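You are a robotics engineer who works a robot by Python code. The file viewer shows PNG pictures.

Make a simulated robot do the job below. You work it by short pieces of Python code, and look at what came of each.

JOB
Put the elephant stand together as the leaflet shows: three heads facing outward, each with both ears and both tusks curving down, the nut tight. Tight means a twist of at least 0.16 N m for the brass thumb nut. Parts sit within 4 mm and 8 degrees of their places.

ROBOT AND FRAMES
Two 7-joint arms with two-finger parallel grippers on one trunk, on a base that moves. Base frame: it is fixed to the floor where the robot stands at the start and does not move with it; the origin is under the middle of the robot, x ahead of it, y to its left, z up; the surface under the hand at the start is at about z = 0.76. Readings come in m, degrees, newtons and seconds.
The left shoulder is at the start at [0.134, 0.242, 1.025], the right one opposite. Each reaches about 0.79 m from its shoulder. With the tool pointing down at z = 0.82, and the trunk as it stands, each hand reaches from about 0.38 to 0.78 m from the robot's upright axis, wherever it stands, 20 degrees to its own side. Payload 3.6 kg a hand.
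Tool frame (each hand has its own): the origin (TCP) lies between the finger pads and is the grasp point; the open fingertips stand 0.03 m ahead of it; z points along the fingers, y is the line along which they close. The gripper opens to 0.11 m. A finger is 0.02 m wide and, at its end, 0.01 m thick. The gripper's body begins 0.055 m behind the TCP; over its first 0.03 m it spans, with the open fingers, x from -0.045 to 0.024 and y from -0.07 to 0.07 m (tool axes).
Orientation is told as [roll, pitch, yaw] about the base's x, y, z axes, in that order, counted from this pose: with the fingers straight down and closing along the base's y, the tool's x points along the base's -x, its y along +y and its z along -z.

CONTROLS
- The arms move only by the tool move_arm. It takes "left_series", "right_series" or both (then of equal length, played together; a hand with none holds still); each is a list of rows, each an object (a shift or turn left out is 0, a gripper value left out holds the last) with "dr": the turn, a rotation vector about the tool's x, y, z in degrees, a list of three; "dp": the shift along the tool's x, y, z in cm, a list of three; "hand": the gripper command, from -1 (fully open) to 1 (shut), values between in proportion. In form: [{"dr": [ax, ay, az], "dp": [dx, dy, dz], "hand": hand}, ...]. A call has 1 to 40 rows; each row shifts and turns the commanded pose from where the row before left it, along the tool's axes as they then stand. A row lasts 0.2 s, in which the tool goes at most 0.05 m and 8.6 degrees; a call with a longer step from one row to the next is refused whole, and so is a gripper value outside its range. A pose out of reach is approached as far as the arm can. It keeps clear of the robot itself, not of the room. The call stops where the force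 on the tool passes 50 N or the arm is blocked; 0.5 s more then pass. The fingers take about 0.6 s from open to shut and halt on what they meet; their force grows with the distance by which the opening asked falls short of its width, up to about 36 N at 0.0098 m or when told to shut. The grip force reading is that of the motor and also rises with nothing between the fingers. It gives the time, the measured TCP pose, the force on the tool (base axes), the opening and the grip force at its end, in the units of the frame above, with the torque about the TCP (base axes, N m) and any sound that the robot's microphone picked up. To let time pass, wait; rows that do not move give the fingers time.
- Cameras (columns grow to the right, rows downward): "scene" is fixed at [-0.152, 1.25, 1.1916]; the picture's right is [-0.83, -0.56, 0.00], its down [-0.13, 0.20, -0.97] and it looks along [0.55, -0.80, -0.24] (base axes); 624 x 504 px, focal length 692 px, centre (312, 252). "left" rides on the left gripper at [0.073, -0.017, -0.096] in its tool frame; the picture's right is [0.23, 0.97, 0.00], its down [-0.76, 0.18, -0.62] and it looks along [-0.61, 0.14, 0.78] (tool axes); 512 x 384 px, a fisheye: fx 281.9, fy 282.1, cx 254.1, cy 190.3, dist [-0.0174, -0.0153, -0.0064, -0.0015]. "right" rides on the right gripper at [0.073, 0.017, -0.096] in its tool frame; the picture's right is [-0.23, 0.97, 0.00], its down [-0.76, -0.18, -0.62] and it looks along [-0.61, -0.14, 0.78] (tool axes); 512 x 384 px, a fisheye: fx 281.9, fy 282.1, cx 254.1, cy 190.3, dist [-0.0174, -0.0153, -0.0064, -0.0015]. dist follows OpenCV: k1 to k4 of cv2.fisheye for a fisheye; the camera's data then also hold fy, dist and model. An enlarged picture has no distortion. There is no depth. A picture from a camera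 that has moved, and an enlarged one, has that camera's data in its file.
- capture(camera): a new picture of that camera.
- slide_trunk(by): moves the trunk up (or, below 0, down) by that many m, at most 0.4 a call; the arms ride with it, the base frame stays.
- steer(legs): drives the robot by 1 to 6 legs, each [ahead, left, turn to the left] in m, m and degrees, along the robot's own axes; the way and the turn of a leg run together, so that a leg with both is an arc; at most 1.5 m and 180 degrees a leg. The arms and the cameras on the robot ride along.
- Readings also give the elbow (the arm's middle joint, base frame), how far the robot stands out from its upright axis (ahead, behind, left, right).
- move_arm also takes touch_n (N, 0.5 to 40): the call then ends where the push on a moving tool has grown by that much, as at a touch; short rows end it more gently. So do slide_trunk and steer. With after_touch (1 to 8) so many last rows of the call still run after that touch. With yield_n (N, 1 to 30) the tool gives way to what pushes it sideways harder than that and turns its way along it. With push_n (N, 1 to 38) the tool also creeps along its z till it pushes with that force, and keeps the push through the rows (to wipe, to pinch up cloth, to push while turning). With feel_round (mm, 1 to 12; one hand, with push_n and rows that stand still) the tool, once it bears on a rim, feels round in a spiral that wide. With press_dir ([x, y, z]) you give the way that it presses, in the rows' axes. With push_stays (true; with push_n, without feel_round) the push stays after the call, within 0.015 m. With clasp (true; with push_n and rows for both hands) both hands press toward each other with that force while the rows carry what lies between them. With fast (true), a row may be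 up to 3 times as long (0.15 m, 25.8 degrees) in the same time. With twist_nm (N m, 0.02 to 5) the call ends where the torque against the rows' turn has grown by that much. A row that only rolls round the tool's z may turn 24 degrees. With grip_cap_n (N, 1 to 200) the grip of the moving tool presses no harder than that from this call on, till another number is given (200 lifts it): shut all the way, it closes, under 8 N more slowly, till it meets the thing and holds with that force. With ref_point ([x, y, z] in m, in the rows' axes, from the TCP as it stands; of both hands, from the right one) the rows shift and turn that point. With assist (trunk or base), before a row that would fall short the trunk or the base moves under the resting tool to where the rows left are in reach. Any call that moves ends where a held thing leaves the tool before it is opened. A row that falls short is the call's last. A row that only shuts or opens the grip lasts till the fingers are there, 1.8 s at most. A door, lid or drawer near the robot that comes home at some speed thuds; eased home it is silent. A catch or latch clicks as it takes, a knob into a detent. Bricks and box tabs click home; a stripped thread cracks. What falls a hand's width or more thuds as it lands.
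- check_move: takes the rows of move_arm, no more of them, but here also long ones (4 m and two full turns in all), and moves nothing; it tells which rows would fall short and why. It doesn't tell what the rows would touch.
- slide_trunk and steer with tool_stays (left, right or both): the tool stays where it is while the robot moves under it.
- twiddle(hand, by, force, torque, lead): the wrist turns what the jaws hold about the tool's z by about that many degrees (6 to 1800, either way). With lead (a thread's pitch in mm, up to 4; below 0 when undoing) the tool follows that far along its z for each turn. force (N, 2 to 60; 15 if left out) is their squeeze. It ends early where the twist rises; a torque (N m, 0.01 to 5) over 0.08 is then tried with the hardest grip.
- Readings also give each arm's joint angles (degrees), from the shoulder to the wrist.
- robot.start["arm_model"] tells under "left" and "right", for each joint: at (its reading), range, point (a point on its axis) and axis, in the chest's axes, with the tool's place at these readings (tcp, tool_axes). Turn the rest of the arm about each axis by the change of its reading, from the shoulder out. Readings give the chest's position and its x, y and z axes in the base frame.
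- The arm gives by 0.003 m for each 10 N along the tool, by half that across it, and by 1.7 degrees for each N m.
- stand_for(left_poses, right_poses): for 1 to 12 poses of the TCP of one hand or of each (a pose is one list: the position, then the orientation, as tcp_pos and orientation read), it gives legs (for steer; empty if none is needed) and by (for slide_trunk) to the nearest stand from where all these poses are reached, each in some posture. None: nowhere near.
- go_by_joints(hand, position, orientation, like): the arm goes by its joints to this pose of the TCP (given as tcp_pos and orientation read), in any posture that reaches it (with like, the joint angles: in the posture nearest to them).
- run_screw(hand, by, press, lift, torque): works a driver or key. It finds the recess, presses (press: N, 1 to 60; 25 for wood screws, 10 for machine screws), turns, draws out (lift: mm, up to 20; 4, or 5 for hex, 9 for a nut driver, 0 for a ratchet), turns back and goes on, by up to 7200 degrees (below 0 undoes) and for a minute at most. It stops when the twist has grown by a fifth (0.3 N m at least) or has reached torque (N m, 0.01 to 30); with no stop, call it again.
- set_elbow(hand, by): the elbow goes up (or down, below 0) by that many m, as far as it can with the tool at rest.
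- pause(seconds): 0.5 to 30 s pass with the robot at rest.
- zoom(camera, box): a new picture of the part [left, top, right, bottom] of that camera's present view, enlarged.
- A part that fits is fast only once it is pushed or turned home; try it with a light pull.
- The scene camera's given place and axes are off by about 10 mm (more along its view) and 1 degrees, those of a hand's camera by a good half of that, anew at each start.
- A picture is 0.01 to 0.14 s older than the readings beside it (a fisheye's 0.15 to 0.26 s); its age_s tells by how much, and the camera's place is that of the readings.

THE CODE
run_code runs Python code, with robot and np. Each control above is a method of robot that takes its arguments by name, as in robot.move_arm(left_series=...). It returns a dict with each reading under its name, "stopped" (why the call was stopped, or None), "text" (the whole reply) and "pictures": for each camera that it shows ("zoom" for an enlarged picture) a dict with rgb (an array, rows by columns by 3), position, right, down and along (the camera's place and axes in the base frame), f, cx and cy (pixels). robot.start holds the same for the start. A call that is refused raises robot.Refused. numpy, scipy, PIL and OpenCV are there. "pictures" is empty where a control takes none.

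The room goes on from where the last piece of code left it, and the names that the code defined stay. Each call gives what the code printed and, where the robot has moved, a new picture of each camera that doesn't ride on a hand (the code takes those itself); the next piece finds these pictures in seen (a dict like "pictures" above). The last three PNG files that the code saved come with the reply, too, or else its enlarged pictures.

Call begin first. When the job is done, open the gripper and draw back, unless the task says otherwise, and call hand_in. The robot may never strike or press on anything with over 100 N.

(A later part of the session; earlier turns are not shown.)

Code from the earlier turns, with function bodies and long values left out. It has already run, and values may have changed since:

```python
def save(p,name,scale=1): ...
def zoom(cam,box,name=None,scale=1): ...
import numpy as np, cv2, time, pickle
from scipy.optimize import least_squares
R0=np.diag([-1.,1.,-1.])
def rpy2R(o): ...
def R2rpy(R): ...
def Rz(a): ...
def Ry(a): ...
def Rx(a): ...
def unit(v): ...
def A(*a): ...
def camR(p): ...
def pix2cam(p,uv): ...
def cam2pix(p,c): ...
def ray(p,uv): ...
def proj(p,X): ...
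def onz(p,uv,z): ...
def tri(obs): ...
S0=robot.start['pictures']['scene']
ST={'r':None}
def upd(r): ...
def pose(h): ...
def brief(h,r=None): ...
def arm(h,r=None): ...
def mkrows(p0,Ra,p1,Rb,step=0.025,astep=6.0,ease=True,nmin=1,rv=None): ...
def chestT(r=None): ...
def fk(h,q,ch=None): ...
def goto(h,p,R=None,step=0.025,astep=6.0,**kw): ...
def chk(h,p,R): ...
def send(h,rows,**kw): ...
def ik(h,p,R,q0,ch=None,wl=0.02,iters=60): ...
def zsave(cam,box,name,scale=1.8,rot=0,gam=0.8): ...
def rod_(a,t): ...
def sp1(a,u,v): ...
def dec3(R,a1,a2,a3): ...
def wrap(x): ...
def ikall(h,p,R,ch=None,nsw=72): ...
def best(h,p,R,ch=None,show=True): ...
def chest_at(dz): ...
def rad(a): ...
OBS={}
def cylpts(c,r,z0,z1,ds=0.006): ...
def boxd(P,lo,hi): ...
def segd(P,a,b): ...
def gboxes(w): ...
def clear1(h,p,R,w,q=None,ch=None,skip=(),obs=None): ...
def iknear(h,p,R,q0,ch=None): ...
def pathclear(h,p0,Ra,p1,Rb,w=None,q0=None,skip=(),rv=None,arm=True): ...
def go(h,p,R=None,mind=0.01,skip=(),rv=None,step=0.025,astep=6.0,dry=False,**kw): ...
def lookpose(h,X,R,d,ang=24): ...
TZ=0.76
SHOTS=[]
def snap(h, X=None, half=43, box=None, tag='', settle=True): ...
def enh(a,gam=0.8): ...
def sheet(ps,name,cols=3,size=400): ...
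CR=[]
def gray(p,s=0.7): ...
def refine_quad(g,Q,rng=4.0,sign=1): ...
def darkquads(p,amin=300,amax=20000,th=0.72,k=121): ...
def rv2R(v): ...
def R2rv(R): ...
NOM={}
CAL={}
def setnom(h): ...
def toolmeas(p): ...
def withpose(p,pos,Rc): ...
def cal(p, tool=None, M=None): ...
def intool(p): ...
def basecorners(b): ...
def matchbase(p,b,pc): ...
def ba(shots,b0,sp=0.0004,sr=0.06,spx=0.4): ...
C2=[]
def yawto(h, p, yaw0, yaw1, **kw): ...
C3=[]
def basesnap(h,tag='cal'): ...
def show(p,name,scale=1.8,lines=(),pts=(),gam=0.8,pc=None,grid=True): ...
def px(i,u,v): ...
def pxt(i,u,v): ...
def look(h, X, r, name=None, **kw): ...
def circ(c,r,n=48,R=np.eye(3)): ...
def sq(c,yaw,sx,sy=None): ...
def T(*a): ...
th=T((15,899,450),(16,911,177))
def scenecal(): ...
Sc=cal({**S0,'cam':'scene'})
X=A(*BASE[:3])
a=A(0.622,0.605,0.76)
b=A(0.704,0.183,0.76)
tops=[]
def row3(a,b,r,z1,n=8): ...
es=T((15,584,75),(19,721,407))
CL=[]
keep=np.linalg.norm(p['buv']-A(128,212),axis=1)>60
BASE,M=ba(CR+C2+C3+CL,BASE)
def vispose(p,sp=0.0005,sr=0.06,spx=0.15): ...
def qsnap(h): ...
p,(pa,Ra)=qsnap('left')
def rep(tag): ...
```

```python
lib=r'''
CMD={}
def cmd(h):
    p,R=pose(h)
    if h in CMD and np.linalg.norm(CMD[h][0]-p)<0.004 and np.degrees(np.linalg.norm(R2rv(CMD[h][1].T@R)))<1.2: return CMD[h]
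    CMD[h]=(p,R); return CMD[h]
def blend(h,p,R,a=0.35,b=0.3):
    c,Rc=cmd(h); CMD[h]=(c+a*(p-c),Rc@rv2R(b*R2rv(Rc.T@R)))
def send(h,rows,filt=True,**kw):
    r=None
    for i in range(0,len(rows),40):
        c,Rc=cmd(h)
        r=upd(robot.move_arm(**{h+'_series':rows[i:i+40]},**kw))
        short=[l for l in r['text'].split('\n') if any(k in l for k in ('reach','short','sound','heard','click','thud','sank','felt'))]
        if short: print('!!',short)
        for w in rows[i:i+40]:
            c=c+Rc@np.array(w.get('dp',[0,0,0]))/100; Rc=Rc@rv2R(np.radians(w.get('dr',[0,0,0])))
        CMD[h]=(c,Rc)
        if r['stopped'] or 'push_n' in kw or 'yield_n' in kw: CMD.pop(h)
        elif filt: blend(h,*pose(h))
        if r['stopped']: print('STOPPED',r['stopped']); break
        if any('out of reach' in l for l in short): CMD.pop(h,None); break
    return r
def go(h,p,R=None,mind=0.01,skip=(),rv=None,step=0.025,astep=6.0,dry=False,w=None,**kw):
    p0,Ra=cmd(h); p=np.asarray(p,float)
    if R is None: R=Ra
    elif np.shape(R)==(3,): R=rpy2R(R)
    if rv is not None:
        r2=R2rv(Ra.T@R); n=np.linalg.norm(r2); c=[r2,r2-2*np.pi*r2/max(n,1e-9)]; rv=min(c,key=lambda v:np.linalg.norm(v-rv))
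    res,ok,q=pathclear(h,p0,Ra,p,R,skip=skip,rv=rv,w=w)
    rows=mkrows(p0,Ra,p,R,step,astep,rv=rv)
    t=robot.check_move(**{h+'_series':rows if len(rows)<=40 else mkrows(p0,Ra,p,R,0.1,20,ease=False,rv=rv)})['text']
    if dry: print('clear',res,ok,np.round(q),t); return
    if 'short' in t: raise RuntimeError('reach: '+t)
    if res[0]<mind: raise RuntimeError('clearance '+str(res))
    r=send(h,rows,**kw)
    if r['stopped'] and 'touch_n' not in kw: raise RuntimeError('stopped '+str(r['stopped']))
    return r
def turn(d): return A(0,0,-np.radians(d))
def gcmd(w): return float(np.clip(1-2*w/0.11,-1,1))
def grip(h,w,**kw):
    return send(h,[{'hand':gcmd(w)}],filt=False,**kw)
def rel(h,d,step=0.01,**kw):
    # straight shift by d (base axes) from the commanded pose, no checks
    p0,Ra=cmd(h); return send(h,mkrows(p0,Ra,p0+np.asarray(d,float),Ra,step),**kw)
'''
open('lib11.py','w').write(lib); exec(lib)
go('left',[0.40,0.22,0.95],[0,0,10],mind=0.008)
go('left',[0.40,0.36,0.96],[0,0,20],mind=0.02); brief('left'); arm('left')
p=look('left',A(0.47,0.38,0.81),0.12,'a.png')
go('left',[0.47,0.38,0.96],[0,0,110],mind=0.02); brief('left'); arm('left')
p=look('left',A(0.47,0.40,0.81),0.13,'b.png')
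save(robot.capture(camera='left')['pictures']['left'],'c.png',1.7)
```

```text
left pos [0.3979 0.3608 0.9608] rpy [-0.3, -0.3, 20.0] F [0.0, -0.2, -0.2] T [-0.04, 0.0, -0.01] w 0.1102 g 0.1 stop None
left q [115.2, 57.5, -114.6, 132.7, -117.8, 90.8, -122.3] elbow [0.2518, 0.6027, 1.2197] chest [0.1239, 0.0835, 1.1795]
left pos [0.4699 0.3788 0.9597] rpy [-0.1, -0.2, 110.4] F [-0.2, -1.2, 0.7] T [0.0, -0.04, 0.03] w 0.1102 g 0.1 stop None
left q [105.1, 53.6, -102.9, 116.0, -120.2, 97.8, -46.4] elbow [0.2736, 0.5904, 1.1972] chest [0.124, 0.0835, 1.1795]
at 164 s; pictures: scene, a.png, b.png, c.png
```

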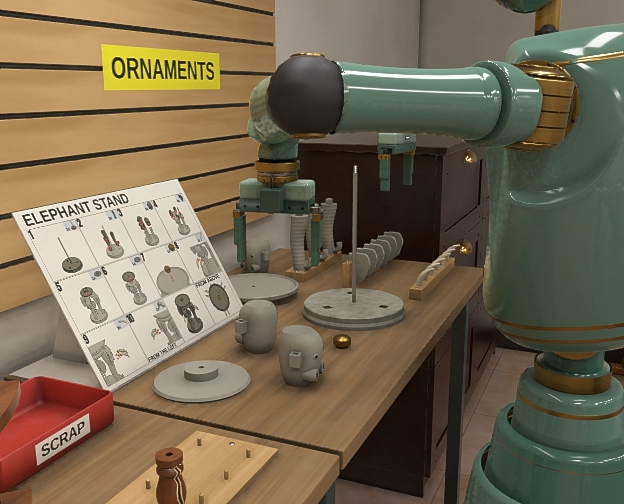

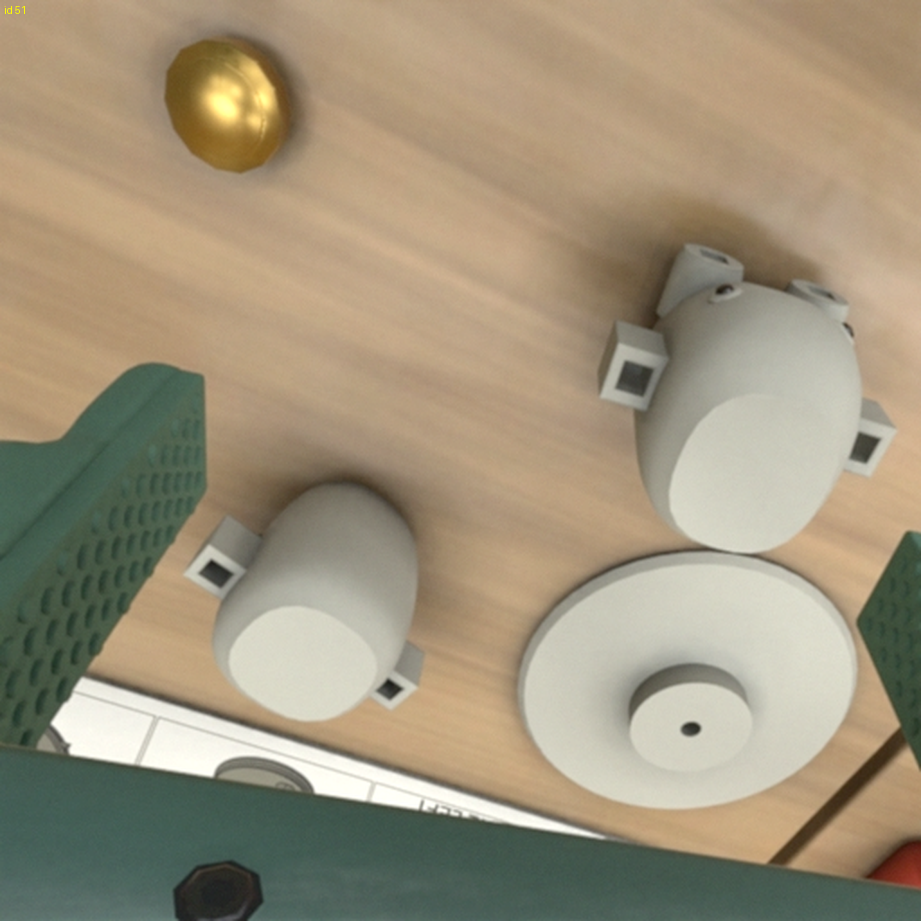

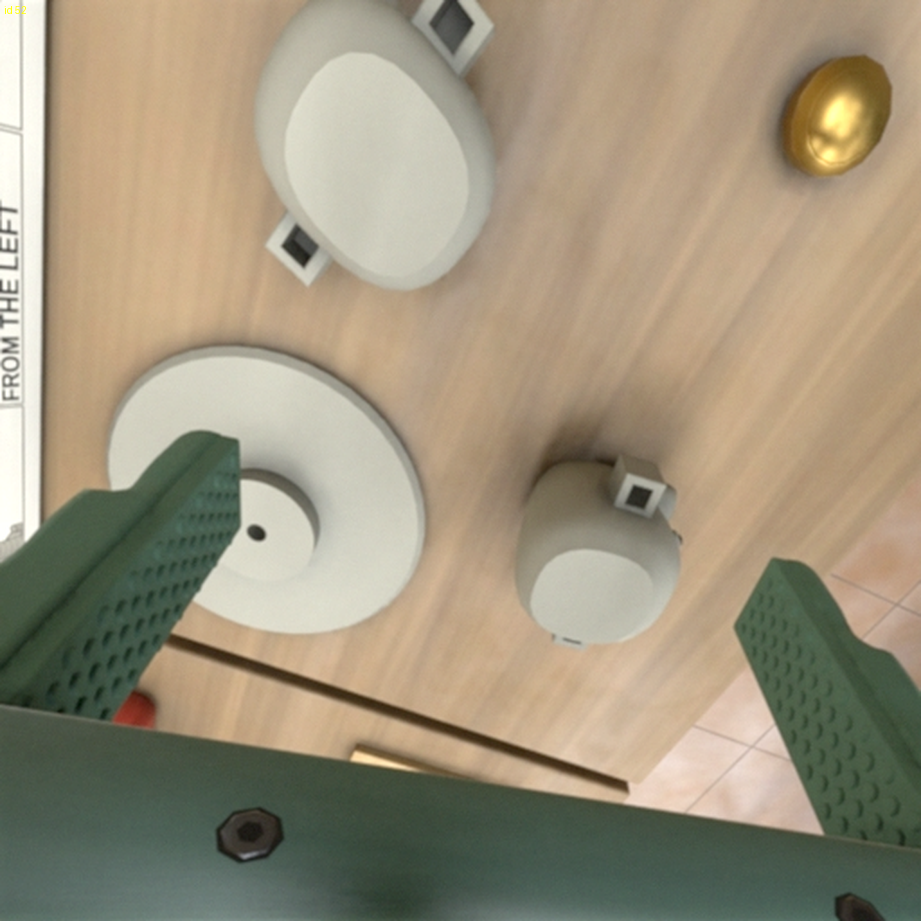

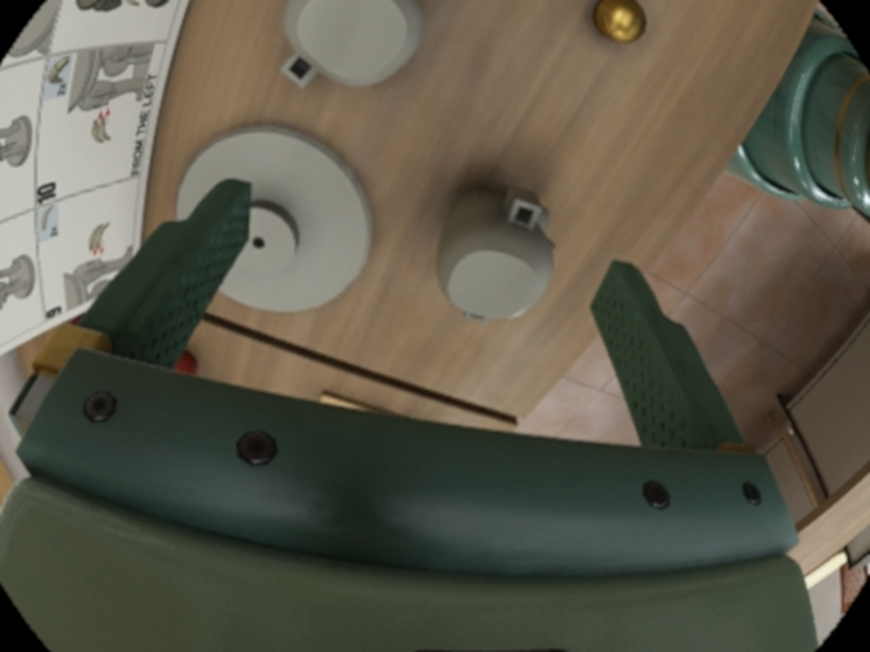

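```python
a1=T((51,633,378),(52,639,497)); a2=onz(*px(51,862,449),a1[2]); print(a2,np.linalg.norm(a2-a1))
b1=T((51,216,573),(52,452,23)); b2=T((51,389,689),(52,301,247)); print(np.linalg.norm(b2-b1))
capc=T((51,691,729),(52,256,533)); nutc=T((51,228,105),(52,837,115))
print('A top',T((51,750,473),(52,591,596)))
for uv in [(633,378),(621,360),(652,368),(645,397),(615,390),(616,342),(667,356),(648,410),(600,398)]: print(uv,onz(*px(51,*uv),a1[2]))
print('cap r',[np.linalg.norm((onz(*px(51,*uv),0.768)-capc)[:2]) for uv in [(519,690),(857,670),(690,808)]],'hub r',[np.linalg.norm((onz(*px(51,*uv),capc[2])-capc)[:2]) for uv in [(629,725),(752,725),(690,771),(690,681)]])
print('tray r',[np.linalg.norm((onz(*px(17,*uv),0.787)-th)[:2]) for uv in [(300,145),(100,55),(500,65)]])
OBS['headA']=cylpts((a1+a2)/2,0.045,0.76,0.845,0.012); OBS['headB']=cylpts((b1+b2)/2,0.045,0.76,0.845,0.012)
OBS['cap']=cylpts(capc,0.07,0.76,0.79,0.012); OBS['nut']=cylpts(nutc,0.016,0.76,0.785)
go('left',[0.45,0.40,1.10],[0,0,60],mind=0.02)
l1=T((15,520,667),(16,515,496),(17,416,510)); l2=T((15,245,714),(16,293,653),(17,497,727))
print('leg pick'); best('right',l1+A(0,0,0.03),(0,0,8.85)); best('right',l1+2*(l2-l1)+A(0,0,0.03),(0,0,8.85)); arm('right')
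```

```text
[0.4056 0.388  0.82  ] err mm [0.1 0.1]
[0.3857 0.4559 0.82  ] 0.0707224328425393
    [0.5327 0.3139 0.8197] err mm [0. 0.]
    [0.5458 0.3827 0.8205] err mm [0.3 0.3]
0.06999367183356765
    [0.5248 0.5094 0.7862] err mm [0. 0.]
    [0.4195 0.2609 0.7699] err mm [0.4 0.4]
    [0.4031 0.4239 0.8416] err mm [0.2 0.2]
A top [0.4031 0.4239 0.8416]
(633, 378) [0.4055 0.3879 0.82  ]
(621, 360) [0.4033 0.3822 0.82  ]
(652, 368) [0.4004 0.3906 0.82  ]
(645, 397) [0.4081 0.394  0.82  ]
(615, 390) [0.4111 0.3858 0.82  ]
(616, 342) [0.4001 0.3782 0.82  ]
(667, 356) [0.3955 0.392  0.82  ]
(648, 410) [0.4106 0.397  0.82  ]
(600, 398) [0.4153 0.3836 0.82  ]
cap r [np.float64(0.07431753702884901), np.float64(0.07378963158070952), np.float64(0.07210927892102877)] hub r [np.float64(0.026661043401984996), np.float64(0.02577490573209405), np.float64(0.025966098036525574), np.float64(0.027211089197526784)]
tray r [np.float64(0.09634730309362727), np.float64(0.09699429177886203), np.float64(0.09528166673386368)]
    [ 0.7302 -0.0712  0.9113] err mm [0.7 0.6 0.6]
    [ 0.7441 -0.1603  0.9113] err mm [0.5 0.4 0.7]
leg pick
   S+W+ [ 68   8 -15  55 140 146 130] m 18 el [ 0.46 -0.14  1.05]
   S+W- [  87   26  -76   55  112 -111   63] m 49 el [ 0.48 -0.22  1.13]
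   S+W+ [ 76  15  14  35 126 129 113] m 33 el [ 0.48 -0.19  1.1 ]
   S+W- [  83   33  -57   35  100 -114   35] m 33 el [ 0.47 -0.26  1.13]
right q [126.1, 70.7, -122.2, 110.7, -113.6, 98.0, -164.1] elbow [0.3399, -0.4156, 1.2327] chest [0.1224, 0.0832, 1.1882]
at 166 s; pictures: scene
```

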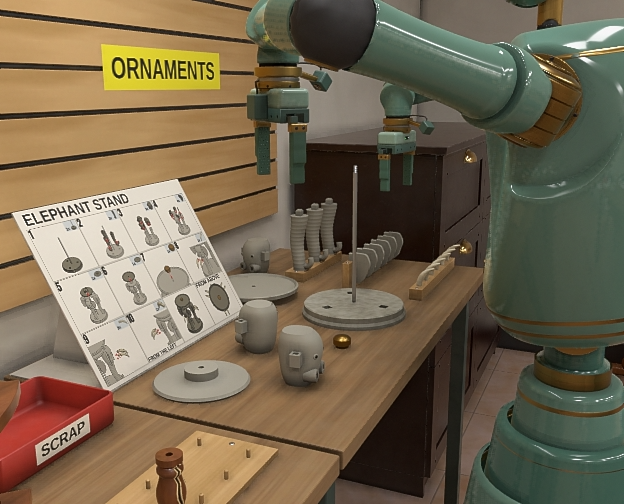

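```python
Sc=cal({**S0,'cam':'scene'})
ex=rad(8.85); ey=rad(98.85); tc=A(0.9604,-0.3092,0)
for off in (0.0,0.05):
  for uv in [(292,143),(446,152),(513,124)]:
    o,d=ray(Sc,A(*uv)); t=((tc-ey*off-o)@ey)/(d@ey); print(off,uv,o+t*d)
f=cal(SHOTS[17]); print(T((17,303,814),(16,0,586)))
```

```text
0.0 (292, 143) [ 0.916  -0.3161  1.0538]
0.0 (446, 152) [ 0.4984 -0.3811  1.0438]
0.0 (513, 124) [ 0.3433 -0.4053  1.1149]
0.05 (292, 143) [ 0.9474 -0.3618  1.0493]
0.05 (446, 152) [ 0.5175 -0.4288  1.0389]
0.05 (513, 124) [ 0.3579 -0.4536  1.1121]
    [ 0.6734 -0.2202  0.8991] err mm [15.2 15.2]
[ 0.6734 -0.2202  0.8991]
at 166 s; pictures: none, as the robot has not moved
```

```python
c0=A(0.4984,-0.3811,0)-0.02*ex
cab=[c0+ex*s+A(0,0,z) for s in np.arange(0,0.45,0.02) for z in np.arange(0.76,1.056,0.02).tolist()+[1.055]]
cab+=[c0-ey*s+A(0,0,z) for s in np.arange(0,0.4,0.02) for z in np.arange(0.76,1.056,0.02).tolist()+[1.055]]
cab+=[c0-ey*s+ex*t+A(0,0,1.055) for s in np.arange(0,0.4,0.03) for t in np.arange(0,0.45,0.03)]
OBS['cabinet']=np.array(cab)
OBS['wall']=np.array([tc-0.01*ex+ey*s+A(0,0,z) for s in np.arange(0,1.1,0.03) for z in np.arange(0.76,1.4,0.03)])
HOLE=basecorners(BASE).reshape(3,4,3).mean(1); HY=[BASE[3]-180,BASE[3]-60,BASE[3]+60]; print(HOLE,HY)
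def sim(h,wps,q,w=0.03,skip=()):
    p0,Ra=wps[0][0],rpy2R(wps[0][1]) if np.shape(wps[0][1])==(3,) else wps[0][1]
    for wp in wps[1:]:
        p=np.asarray(wp[0],float); R=rpy2R(wp[1]) if np.shape(wp[1])==(3,) else wp[1]
        res,ok,q=pathclear(h,np.asarray(p0,float),Ra,p,R,w=w,q0=q,skip=skip); print(p,np.round(R2rpy(R)),'clr %.3f'%res[0],res[1:3],ok,np.round(q).astype(int),np.round(fk(h,q)[2][3],2)); p0,Ra=p,R
    return q
up=lambda z:A(0,0,z)
for k,hk in [(0,2),(1,1),(2,0)]:
    P=l1+(l2-l1)*k+up(0.03); q=best('right',P,(0,0,8.85),show=False)['S+W-'][0]; print('leg',k)
    H=HOLE[hk]+up(0.16); y=HY[hk]
    sim('right',[(P,(0,0,8.85)),(P+up(0.13),(0,0,8.85)),(A(0.64,-0.02,1.07),(0,0,y/2)),(H+rad(y+180)*0.05+up(0.1),(0,0,y)),(H+up(0.04),(0,0,y)),(H,(0,0,y))],q,skip=('legs',))
best('right',A(0.55,-0.18,1.12),(0,0,30))
```

```text
[[0.4284 0.0852 0.7842]
 [0.5281 0.0369 0.7842]
 [0.52   0.1474 0.7842]] [np.float64(4.199952579178785), np.float64(124.19995257917878), np.float64(244.19995257917878)]
leg 0
[ 0.7302 -0.0712  1.0713] [0. 0. 9.] clr 0.091 ('headC', 'f-') True [ 102   26  -79   53  130 -127   72] [ 0.49 -0.22  1.21]
[ 0.64 -0.02  1.07] [  0.   0. 122.] clr 0.106 ('wall', 'wrist2') True [  92   30  -66   84  137 -142   -7] [ 0.48 -0.24  1.17]
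[0.5418 0.1924 1.0442] [   0.    0. -116.] clr 0.060 ('rod', 'fore') True [  84   -3  -61   78  133 -153  -98] [ 0.47 -0.07  1.12]
[0.52   0.1474 0.9842] [   0.    0. -116.] clr 0.014 ('rod', 'body') True [  75    7  -64   93  127 -148  -99] [ 0.47 -0.12  1.07]
[0.52   0.1474 0.9442] [   0.    0. -116.] clr -0.004 ('rod', 'fore') True [  70    8  -65   93  117 -142 -106] [ 0.46 -0.12  1.05]
leg 1
[ 0.7441 -0.1603  1.0713] [0. 0. 9.] clr 0.096 ('cabinet', 'fore') True [ 104   33  -85   49  131 -123   59] [ 0.47 -0.25  1.22]
[ 0.64 -0.02  1.07] [ 0.  0. 62.] clr 0.106 ('wall', 'wrist2') True [ 112   33  -98   84  138 -111   34] [ 0.47 -0.25  1.25]
[ 0.5562 -0.0044  1.0442] [  0.   0. 124.] clr 0.076 ('rod', 'body') True [  88   35  -68  106  138 -138    6] [ 0.47 -0.27  1.15]
[0.5281 0.0369 0.9842] [  0.   0. 124.] clr 0.015 ('rod', 'body') True [  85   31  -76  109  125 -125    5] [ 0.47 -0.24  1.13]
[0.5281 0.0369 0.9442] [  0.   0. 124.] clr 0.015 ('rod', 'body') True [  80   31  -77  108  117 -121    1] [ 0.47 -0.24  1.1 ]
leg 2
[ 0.7581 -0.2494  1.0712] [0. 0. 9.] clr 0.020 ('cabinet', 'body') True [  99   33  -64   33  115 -132   46] [ 0.48 -0.25  1.2 ]
[ 0.64 -0.02  1.07] [0. 0. 2.] clr 0.061 ('cabinet', 'F-') True [ 101   33  -80   84  136 -127  103] [ 0.48 -0.25  1.2 ]
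[0.3785 0.0815 1.0442] [0. 0. 4.] clr 0.012 ('rod', 'F+') True [117  20 -96 129 133 -95 140] [ 0.48 -0.19  1.28]
[0.4284 0.0852 0.9842] [0. 0. 4.] clr 0.015 ('rod', 'body') True [ 106   22 -100  121  122  -96  133] [ 0.49 -0.19  1.22]
[0.4284 0.0852 0.9442] [0. 0. 4.] clr 0.015 ('rod', 'body') True [ 101   21 -103  121  114  -94  132] [ 0.49 -0.19  1.19]
   S+W+ [ 107   64  -77  110 -131  138  155] m 17 el [ 0.38 -0.39  1.22]
   S+W- [ 148   59 -129  110  147 -106   54] m 17 el [ 0.35 -0.39  1.31]
   S-W+ [ -55  116   80  110 -117  124  162] m 10 el [ 0.36 -0.4   1.25]
   S-W- [ -32  121   51  110  147 -106   54] m 17 el [ 0.35 -0.39  1.31]
at 166 s; pictures: none, as the robot has not moved
```

```python
go('right',[0.55,-0.16,1.15],[0,0,-20],mind=0.02); brief('right'); arm('right')
sol=[s for s in ikall('right',A(0.55,-0.14,1.15),rpy2R((0,0,10))) if s[0][1]<90 and s[0][5]<0]; q=max(sol,key=lambda s:s[1])[0]; print(q)
q0=np.array(ST['r']['right_joint angles'])
for s in np.linspace(0,1,7): print(fk('right',q0+(q-q0)*s)[0])
try:
    r=upd(robot.go_by_joints(hand='right',position=[0.55,-0.14,1.15],orientation=[0,0,10],like=[float(x) for x in q])); CMD['right']=(A(0.55,-0.14,1.15),rpy2R((0,0,10))); brief('right'); arm('right')
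except robot.Refused as ex_: print(ex_)
```

```text
right pos [ 0.5516 -0.1578  1.1534] rpy [-0.2, -0.1, -20.0] F [-0.3, -0.7, 0.3] T [0.01, -0.02, 0.0] w 0.11 g 0.1 stop None
right q [140.1, 57.9, -112.4, 106.9, -107.0, 119.9, -145.6] elbow [0.3647, -0.3771, 1.2971] chest [0.1238, 0.0833, 1.1835]
[ 143.1498   54.5251 -117.3359  107.387   153.6359 -113.5733   83.7745]
[ 0.5508 -0.1586  1.1537]
[ 0.538  -0.0405  1.1917]
[0.5631 0.032  1.2949]
[0.649  0.0131 1.3579]
[ 0.7116 -0.0535  1.3017]
[ 0.6657 -0.1064  1.1944]
[ 0.55   -0.1399  1.1501]
right pos [ 0.5498 -0.14    1.1509] rpy [0.1, 0.0, 10.0] F [-0.1, -0.5, 0.2] T [0.0, -0.01, 0.0] w 0.11 g 0.1 stop None
right q [143.8, 54.6, -117.2, 107.3, 154.4, -114.3, 84.1] elbow [0.3701, -0.3655, 1.3097] chest [0.1255, 0.0836, 1.1799]
at 174 s; pictures: scene
```

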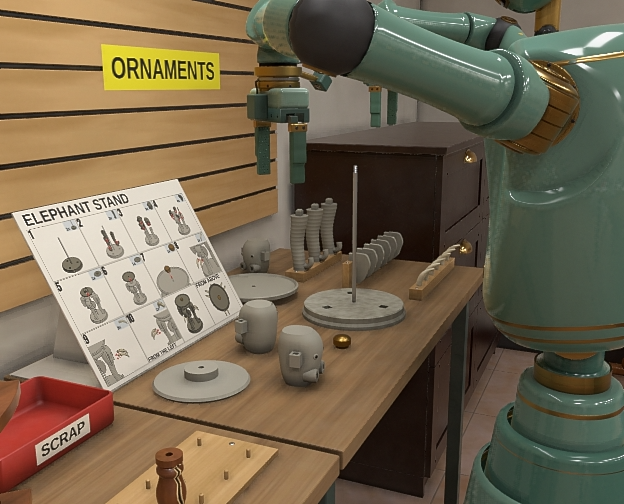

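```python
go('left',[0.45,0.45,1.20],[0,0,60],mind=0.02)
grip('right',0.045)
RY=8.85
go('right',l1+up(0.10),[0,0,RY],mind=0.02); brief('right'); arm('right')
go('right',l1+up(0.055),[0,0,RY],mind=0.005); brief('right'); arm('right')
def legmodel(c,yaw,R=None):
    R=Rz(yaw) if R is None else R
    L=[circ((0,0,0),0.0215),sq((0,0,0),0,0.015),sq((0,0,0.012),0,0.011),circ((-0.028,0,-0.1),0.0075),circ((0,0,-0.13),0.015)]
    return [c+l@R.T for l in L]
def fingers(p,w=None):
    tp,tR=p.get('tool') or toolmeas(p); w=p['w'] if w is None else w
    return [(tp+np.array([[0.01,s*w/2,-0.02],[0.01,s*w/2,0.03],[-0.01,s*w/2,0.03],[-0.01,s*w/2,-0.02]])@tR.T,(0,255,0)) for s in (1,-1)]
p=look('right',l1-up(0.02),0.055); show(p,'a.png',lines=legmodel(l1,RY)+fingers(p))
s=look('scene',l1-up(0.04),0.11); show(s,'b.png',lines=legmodel(l1,RY)+fingers(p))
```

```text
right pos [ 0.7305 -0.0706  1.0112] rpy [0.2, 0.3, 9.1] F [1.0, -0.1, 0.1] T [-0.02, -0.01, 0.01] w 0.0454 g 0.1 stop None
right q [110.3, 26.5, -110.1, 56.8, 138.0, -100.6, 58.5] elbow [0.4816, -0.2198, 1.2273] chest [0.1255, 0.0836, 1.1799]
right pos [ 0.7296 -0.0714  0.9662] rpy [0.1, 0.2, 9.1] F [-0.4, 0.4, -0.6] T [0.01, -0.03, 0.0] w 0.0454 g 0.1 stop None
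right q [105.7, 26.7, -109.8, 57.3, 133.2, -95.3, 56.9] elbow [0.485, -0.2211, 1.2031] chest [0.1255, 0.0836, 1.1798]
at 181 s; pictures: scene, a.png, b.png
```

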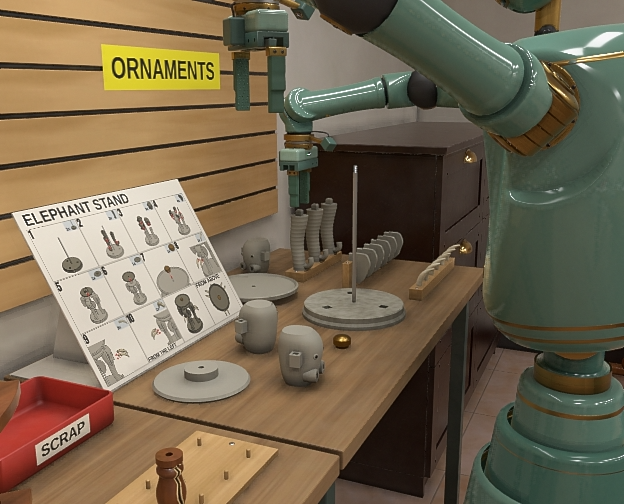

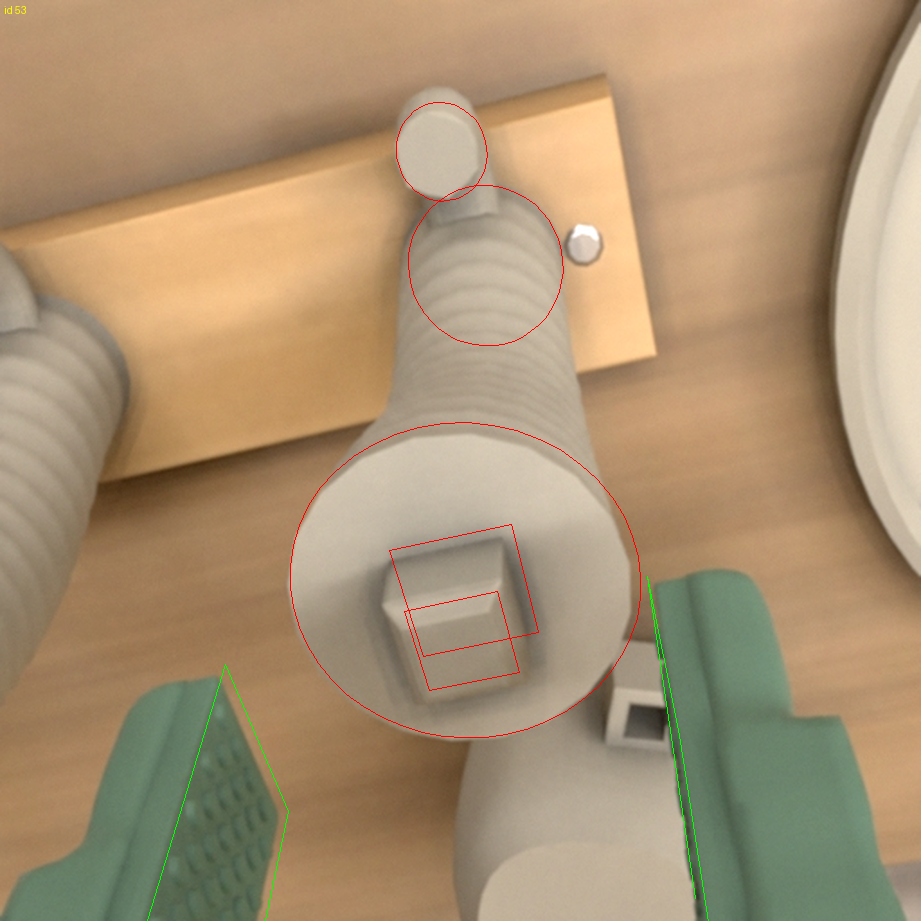

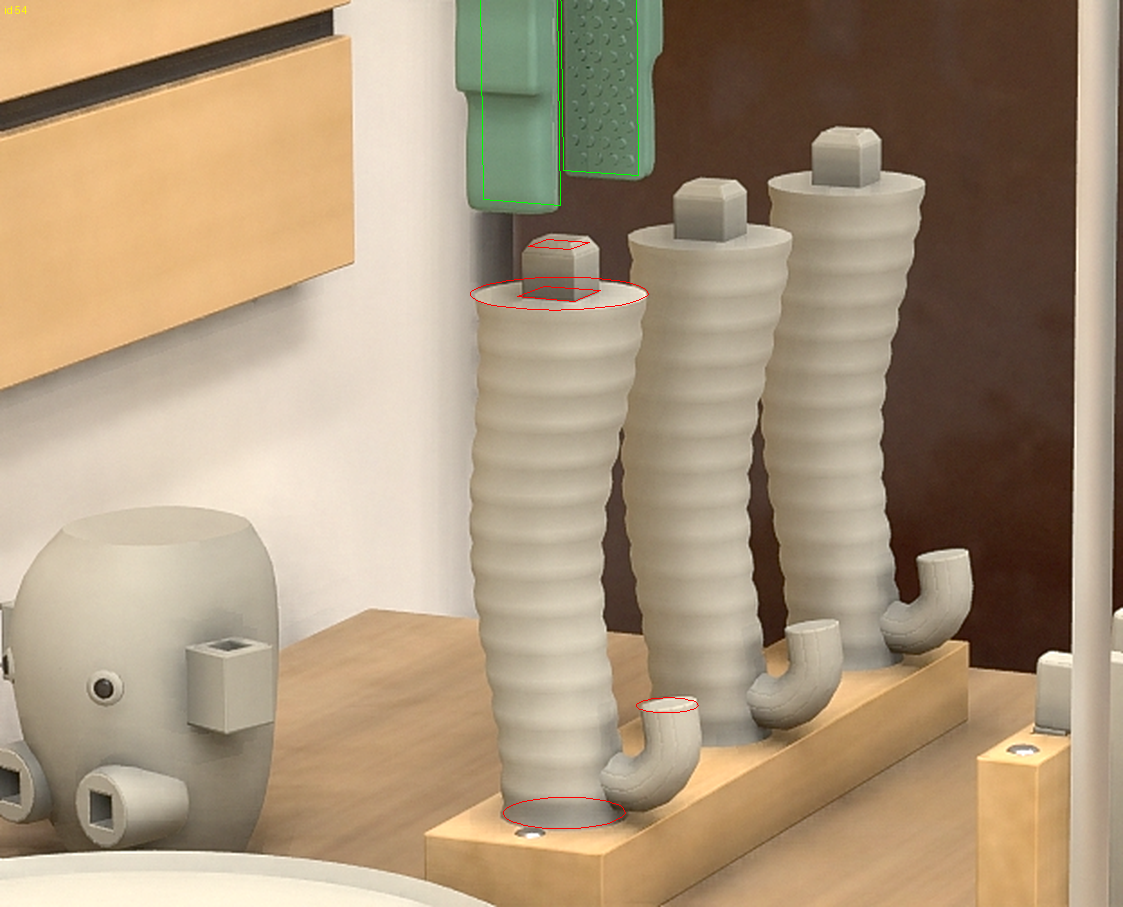

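```python
grip('right',0.026)
tgt=l1+A(0.0005,-0.0005,0)
go('right',tgt+up(0.038),[0,0,RY],skip=('legs',),step=0.008); brief('right')
r=rel('right',up(-0.012),step=0.002,touch_n=3); brief('right'); print(r['text'])
p=look('right',l1-up(0.02),0.05); show(p,'a.png',lines=legmodel(l1,RY)+fingers(p))
s=look('scene',l1,0.05); show(s,'b.png',lines=legmodel(l1,RY)+fingers(p))
```

```text
right pos [ 0.731 -0.072  0.949] rpy [0.0, 0.1, 8.6] F [-0.6, -0.2, -0.2] T [0.02, -0.02, 0.01] w 0.0264 g 0.1 stop None
STOPPED stopped in row 8 (right hand): the force on the tool changed by as much as was asked; the commanded pose now lies on the row's line, as far along as the tool got
right pos [ 0.7322 -0.0725  0.9422] rpy [0.0, 0.1, 8.6] F [-0.8, 0.0, 2.5] T [0.03, 0.07, 0.0] w 0.0265 g 0.5 stop stopped in row 8 (right hand): the force on the tool changed by as much as was asked; the commanded pose now lies on the row's line, as far along as the tool got
clock: 185.4
left_tcp_pos: [0.4486, 0.4498, 1.2002]
left_orientation: [0.0, -0.1, 60.0]
left_wrist_force: [0.4, 0.5, 0.8]
left_wrist_torque: [-0.02, 0.04, 0.0]
left_gripper_width: 0.1102
left_grasp_force: 0.0
left_joint angles: [142.5, 57.1, -107.2, 102.3, -111.4, 132.1, -132.1]
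left_elbow: [0.211, 0.5909, 1.3055]
right_tcp_pos: [0.7322, -0.0725, 0.9422]
right_orientation: [0.0, 0.1, 8.6]
right_wrist_force: [-0.8, 0.0, 2.5]
right_wrist_torque: [0.03, 0.07, 0.0]
right_gripper_width: 0.0265
right_grasp_force: 0.5
right_joint angles: [103.4, 25.6, -111.3, 55.2, 132.0, -91.7, 54.8]
right_elbow: [0.4872, -0.2174, 1.19]
right joints allow a turn about the tool's z of: [130.0, -240.0]
trunk travel left (down, up): [-0.294, 0.469]
robot x, y, heading: [0.0708, 0.076, 9.0]
stands out: [0.691, 0.325, 0.561, 0.426]
chest position: [0.124, 0.0845, 1.1811]
chest axes: [[0.9761, 0.1544, -0.1531], [-0.1562, 0.9877, -0.0001], [0.1512, 0.024, 0.9882]]
stopped in row 8 (right hand): the force on the tool changed by as much as was asked; the commanded pose now lies on the row's line, as far along as the tool got
at 186 s; pictures: scene, a.png, b.png
```

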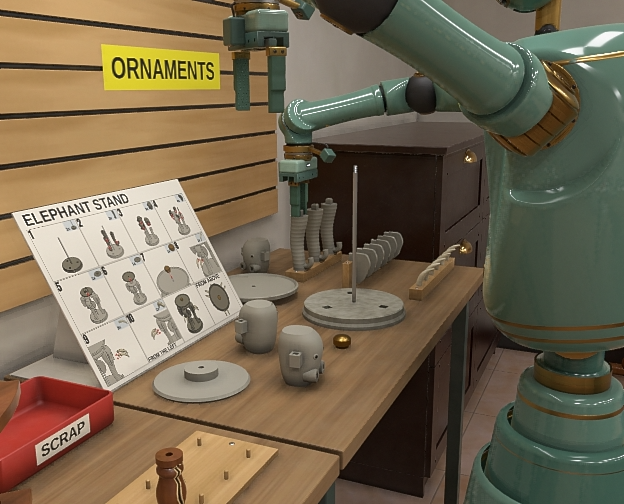

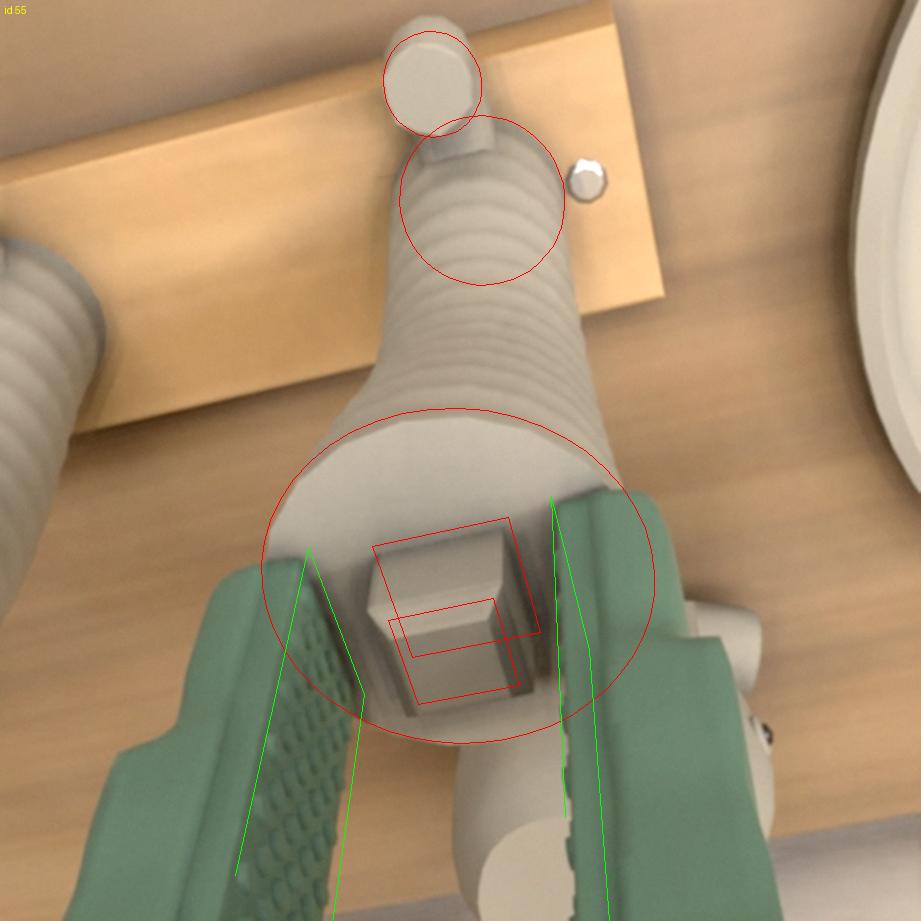

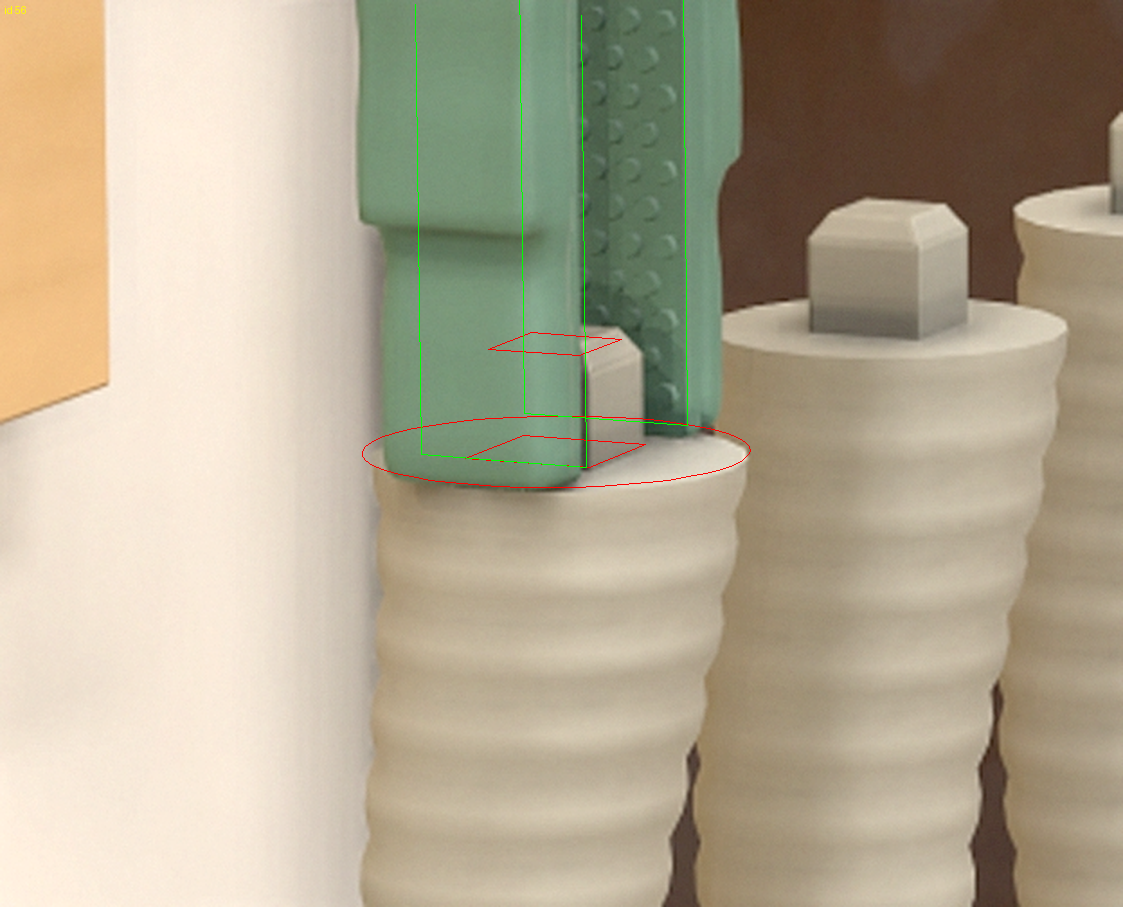

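```python
lib=r'''
def send(h,rows,filt=True,**kw):
    r=None
    for i in range(0,len(rows),40):
        c,Rc=cmd(h); c0=c.copy()
        r=upd(robot.move_arm(**{h+'_series':rows[i:i+40]},**kw))
        short=[l for l in r['text'].split('\n') if any(k in l for k in ('reach','short','sound','heard','click','thud','sank','felt')) and not l.startswith('stopped')]
        if short: print('!!',short)
        Rs=Rc
        for w in rows[i:i+40]:
            c=c+Rc@np.array(w.get('dp',[0,0,0]))/100; Rc=Rc@rv2R(np.radians(w.get('dr',[0,0,0])))
        CMD[h]=(c,Rc)
        if r['stopped'] and 'on the row' in r['stopped'] and np.allclose(Rs,Rc) and np.linalg.norm(c-c0)>0:
            u=unit(c-c0); CMD[h]=(c0+u*(u@(pose(h)[0]-c0)),Rc); print('touch:',r['stopped'][:28]); break
        if r['stopped'] or 'push_n' in kw or 'yield_n' in kw: CMD.pop(h)
        elif filt: blend(h,*pose(h))
        if r['stopped']: print('STOPPED',r['stopped']); break
        if any('out of reach' in l for l in short): CMD.pop(h,None); break
    return r
def meanF(h,s=1.0):
    r=upd(robot.pause(seconds=s)); return np.array(r[h+'_mean force'])
'''
open('lib12.py','w').write(lib); exec(lib)
CMD['right']=(A(tgt[0],tgt[1],0.9422),rpy2R((0,0,RY)))
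rel('right',up(0.0012),filt=False); print(meanF('right'))
grip('right',0.0); brief('right'); print(meanF('right'))
g1=look('right',l1-up(0.02),0.05); show(g1,'a.png',lines=legmodel(l1,RY)+fingers(g1))
rel('right',up(0.008),step=0.002,touch_n=12); brief('right'); print(meanF('right'))
rel('right',up(0.027),step=0.004,touch_n=12); brief('right'); print(meanF('right'))
g2=snap('right',box=None,X=pose('right')[0]-up(0.05),half=100); 
dz=pose('right')[0][2]-g1['tp'][2]
show(g2,'b.png',lines=legmodel(l1+up(dz),RY)+fingers(g2))
s=look('scene',l1-up(0.05),0.11); show(s,'c.png',lines=legmodel(l1+up(dz),RY)+fingers(g2))
```

```text
[0.2  0.05 0.1 ]
right pos [ 0.731  -0.0703  0.9441] rpy [0.0, 0.2, 8.6] F [-0.7, -0.2, -0.2] T [0.0, -0.01, 0.01] w 0.0134 g 36.5 stop None
[-0.26 -0.34 -0.1 ]
right pos [ 0.7307 -0.0717  0.9516] rpy [0.0, 0.1, 8.5] F [-0.1, -0.7, -1.6] T [-0.05, 0.0, -0.01] w 0.0134 g 36.5 stop None
[ 0.04 -0.12 -1.86]
right pos [ 0.7305 -0.072   0.9782] rpy [0.0, 0.1, 8.5] F [-0.4, -0.8, -0.9] T [0.02, -0.02, 0.01] w 0.0134 g 35.8 stop None
[-0.29  0.13 -1.74]
at 197 s; pictures: scene, a.png, b.png, c.png
```

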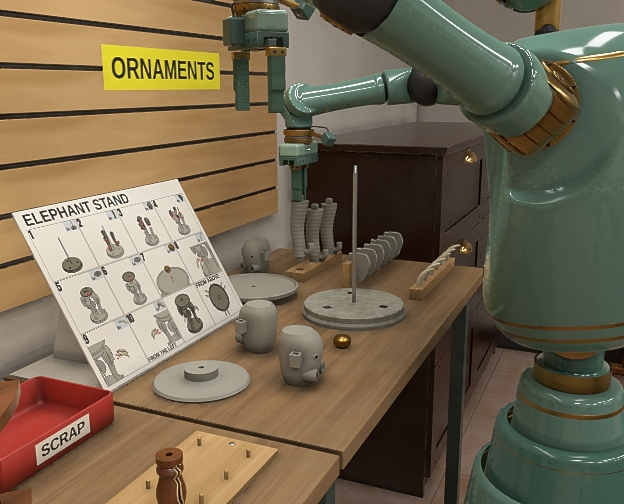

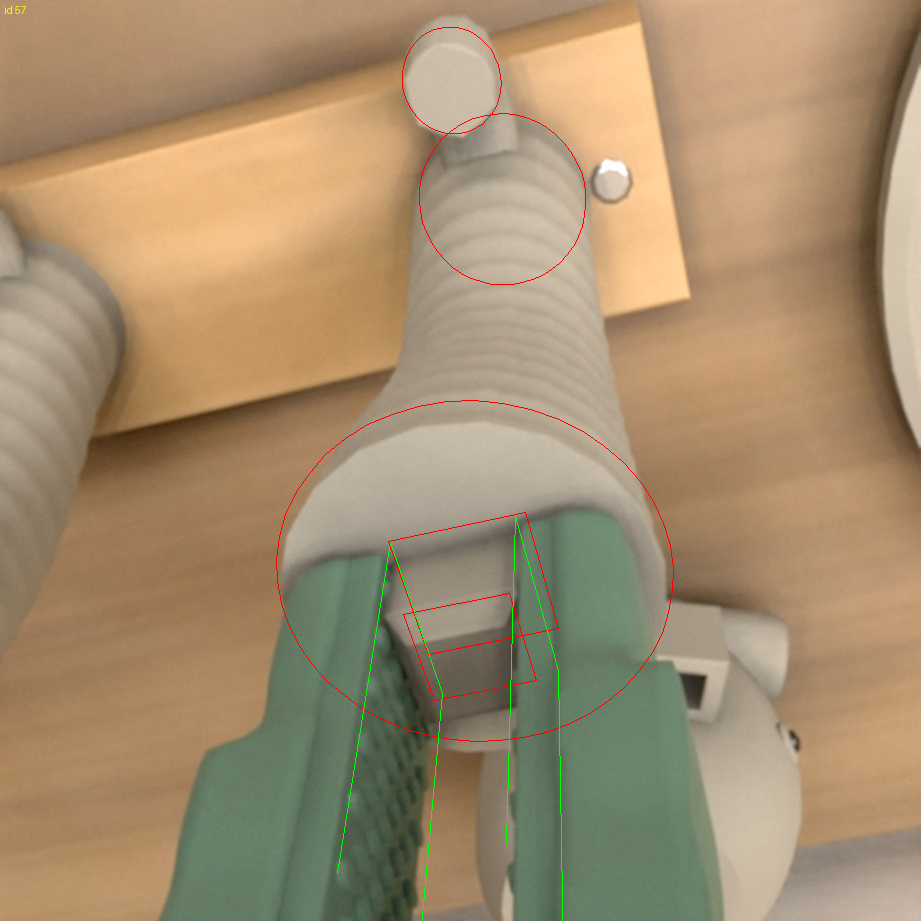

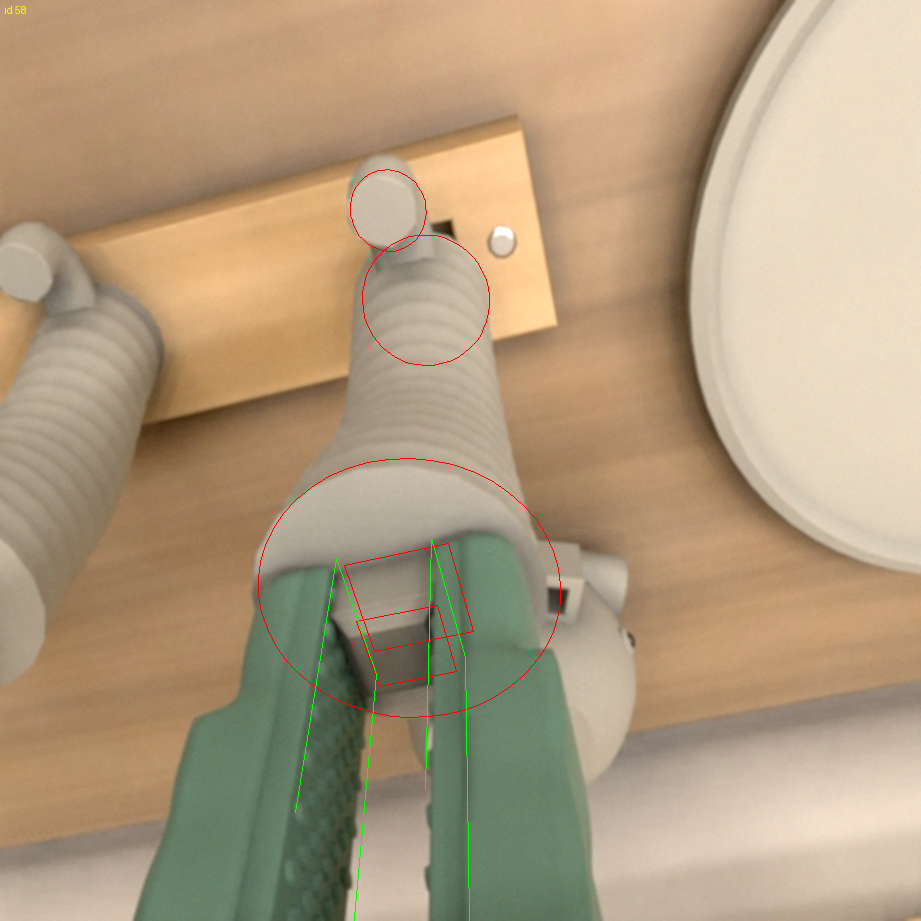

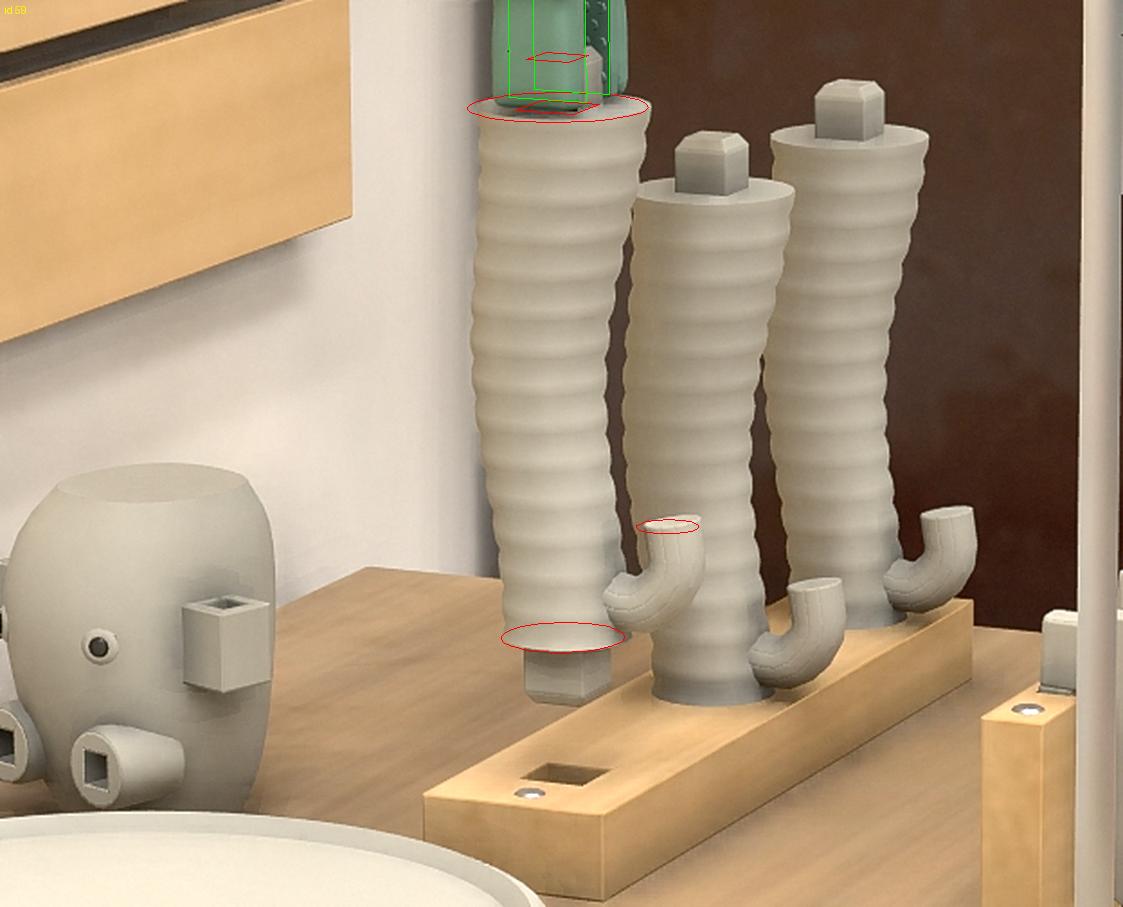

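```python
HELD={'left':{},'right':{}}
_gb=gboxes
def clear1(h,p,R,w,q=None,ch=None,skip=(),obs=None):
    res=(9,'','')
    obs=obs or OBS
    bx=gboxes(w); bx.update({k:v for k,v in HELD[h].items() if k not in skip})
    if q is not None: pts=fk(h,q,ch)[2]
    for nm,P in obs.items():
        if nm in skip: continue
        Q=(P-p)@R
        ds={k:boxd(Q,*b).min() for k,b in bx.items()}
        ds['wrist']=segd(Q,A(0,0,-0.135),A(0,0,-0.15)).min()-0.042
        ds['wrist2']=np.linalg.norm(Q-A(0,0,-0.19),axis=1).min()-0.075
        if q is not None:
            ds['fore']=min(segd(P,pts[3],pts[4]).min(),segd(P,pts[4],pts[5]).min())-0.05; ds['upper']=segd(P,pts[1],pts[3]).min()-0.06
        k=min(ds,key=ds.get)
        if ds[k]<res[0]: res=(round(float(ds[k]),4),nm,k)
    if 'table' not in skip:
        for k,(lo,hi) in bx.items():
            zmin=p[2]+np.minimum(R[2]*lo,R[2]*hi).sum()-TZ
            if zmin<res[0]: res=(round(float(zmin),4),'table',k)
    return res
def now(h,skip=()):
    print('clearance now',clear1(h,*pose(h),ST['r'][h+'_gripper_width'],np.array(ST['r'][h+'_joint angles']),skip=skip))
print('tip in tool before/after',onz(*pxt(57,452,88),0.132),onz(*pxt(58,384,211),0.132),'world before',onz(*px(55,431,88),0.8113)-l1)
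HELD['right']={'held':((-0.024,-0.022,0.03),(0.037,0.022,0.18))}
OBS['legs']=np.vstack([cylpts(l1+(l2-l1)*k,0.022,0.76,0.926,0.012) for k in (1,2)])
go('right',[0.72,-0.06,1.04],[0,0,RY],mind=0.015,step=0.015)
go('right',[0.65,0.02,1.06],[0,0,120],mind=0.02,step=0.015); arm('right')
go('right',[0.58,0.17,1.06],[0,0,HY[2]],mind=0.02,step=0.015); arm('right'); now('right')
```

```text
tip in tool before/after [ 0.0283 -0.      0.132 ] [ 0.0281 -0.      0.132 ] world before [-0.0273 -0.0046 -0.1   ]
right q [104.3, 25.9, -87.1, 77.4, 134.2, -119.0, -19.0] elbow [0.4845, -0.217, 1.2172] chest [0.1222, 0.0834, 1.1873]
right q [92.0, 2.4, -67.3, 72.9, 130.9, -140.6, -113.8] elbow [0.4838, -0.0889, 1.1621] chest [0.1229, 0.0836, 1.1886]
clearance now (0.0806, 'rod', 'body')
at 208 s; pictures: scene
```

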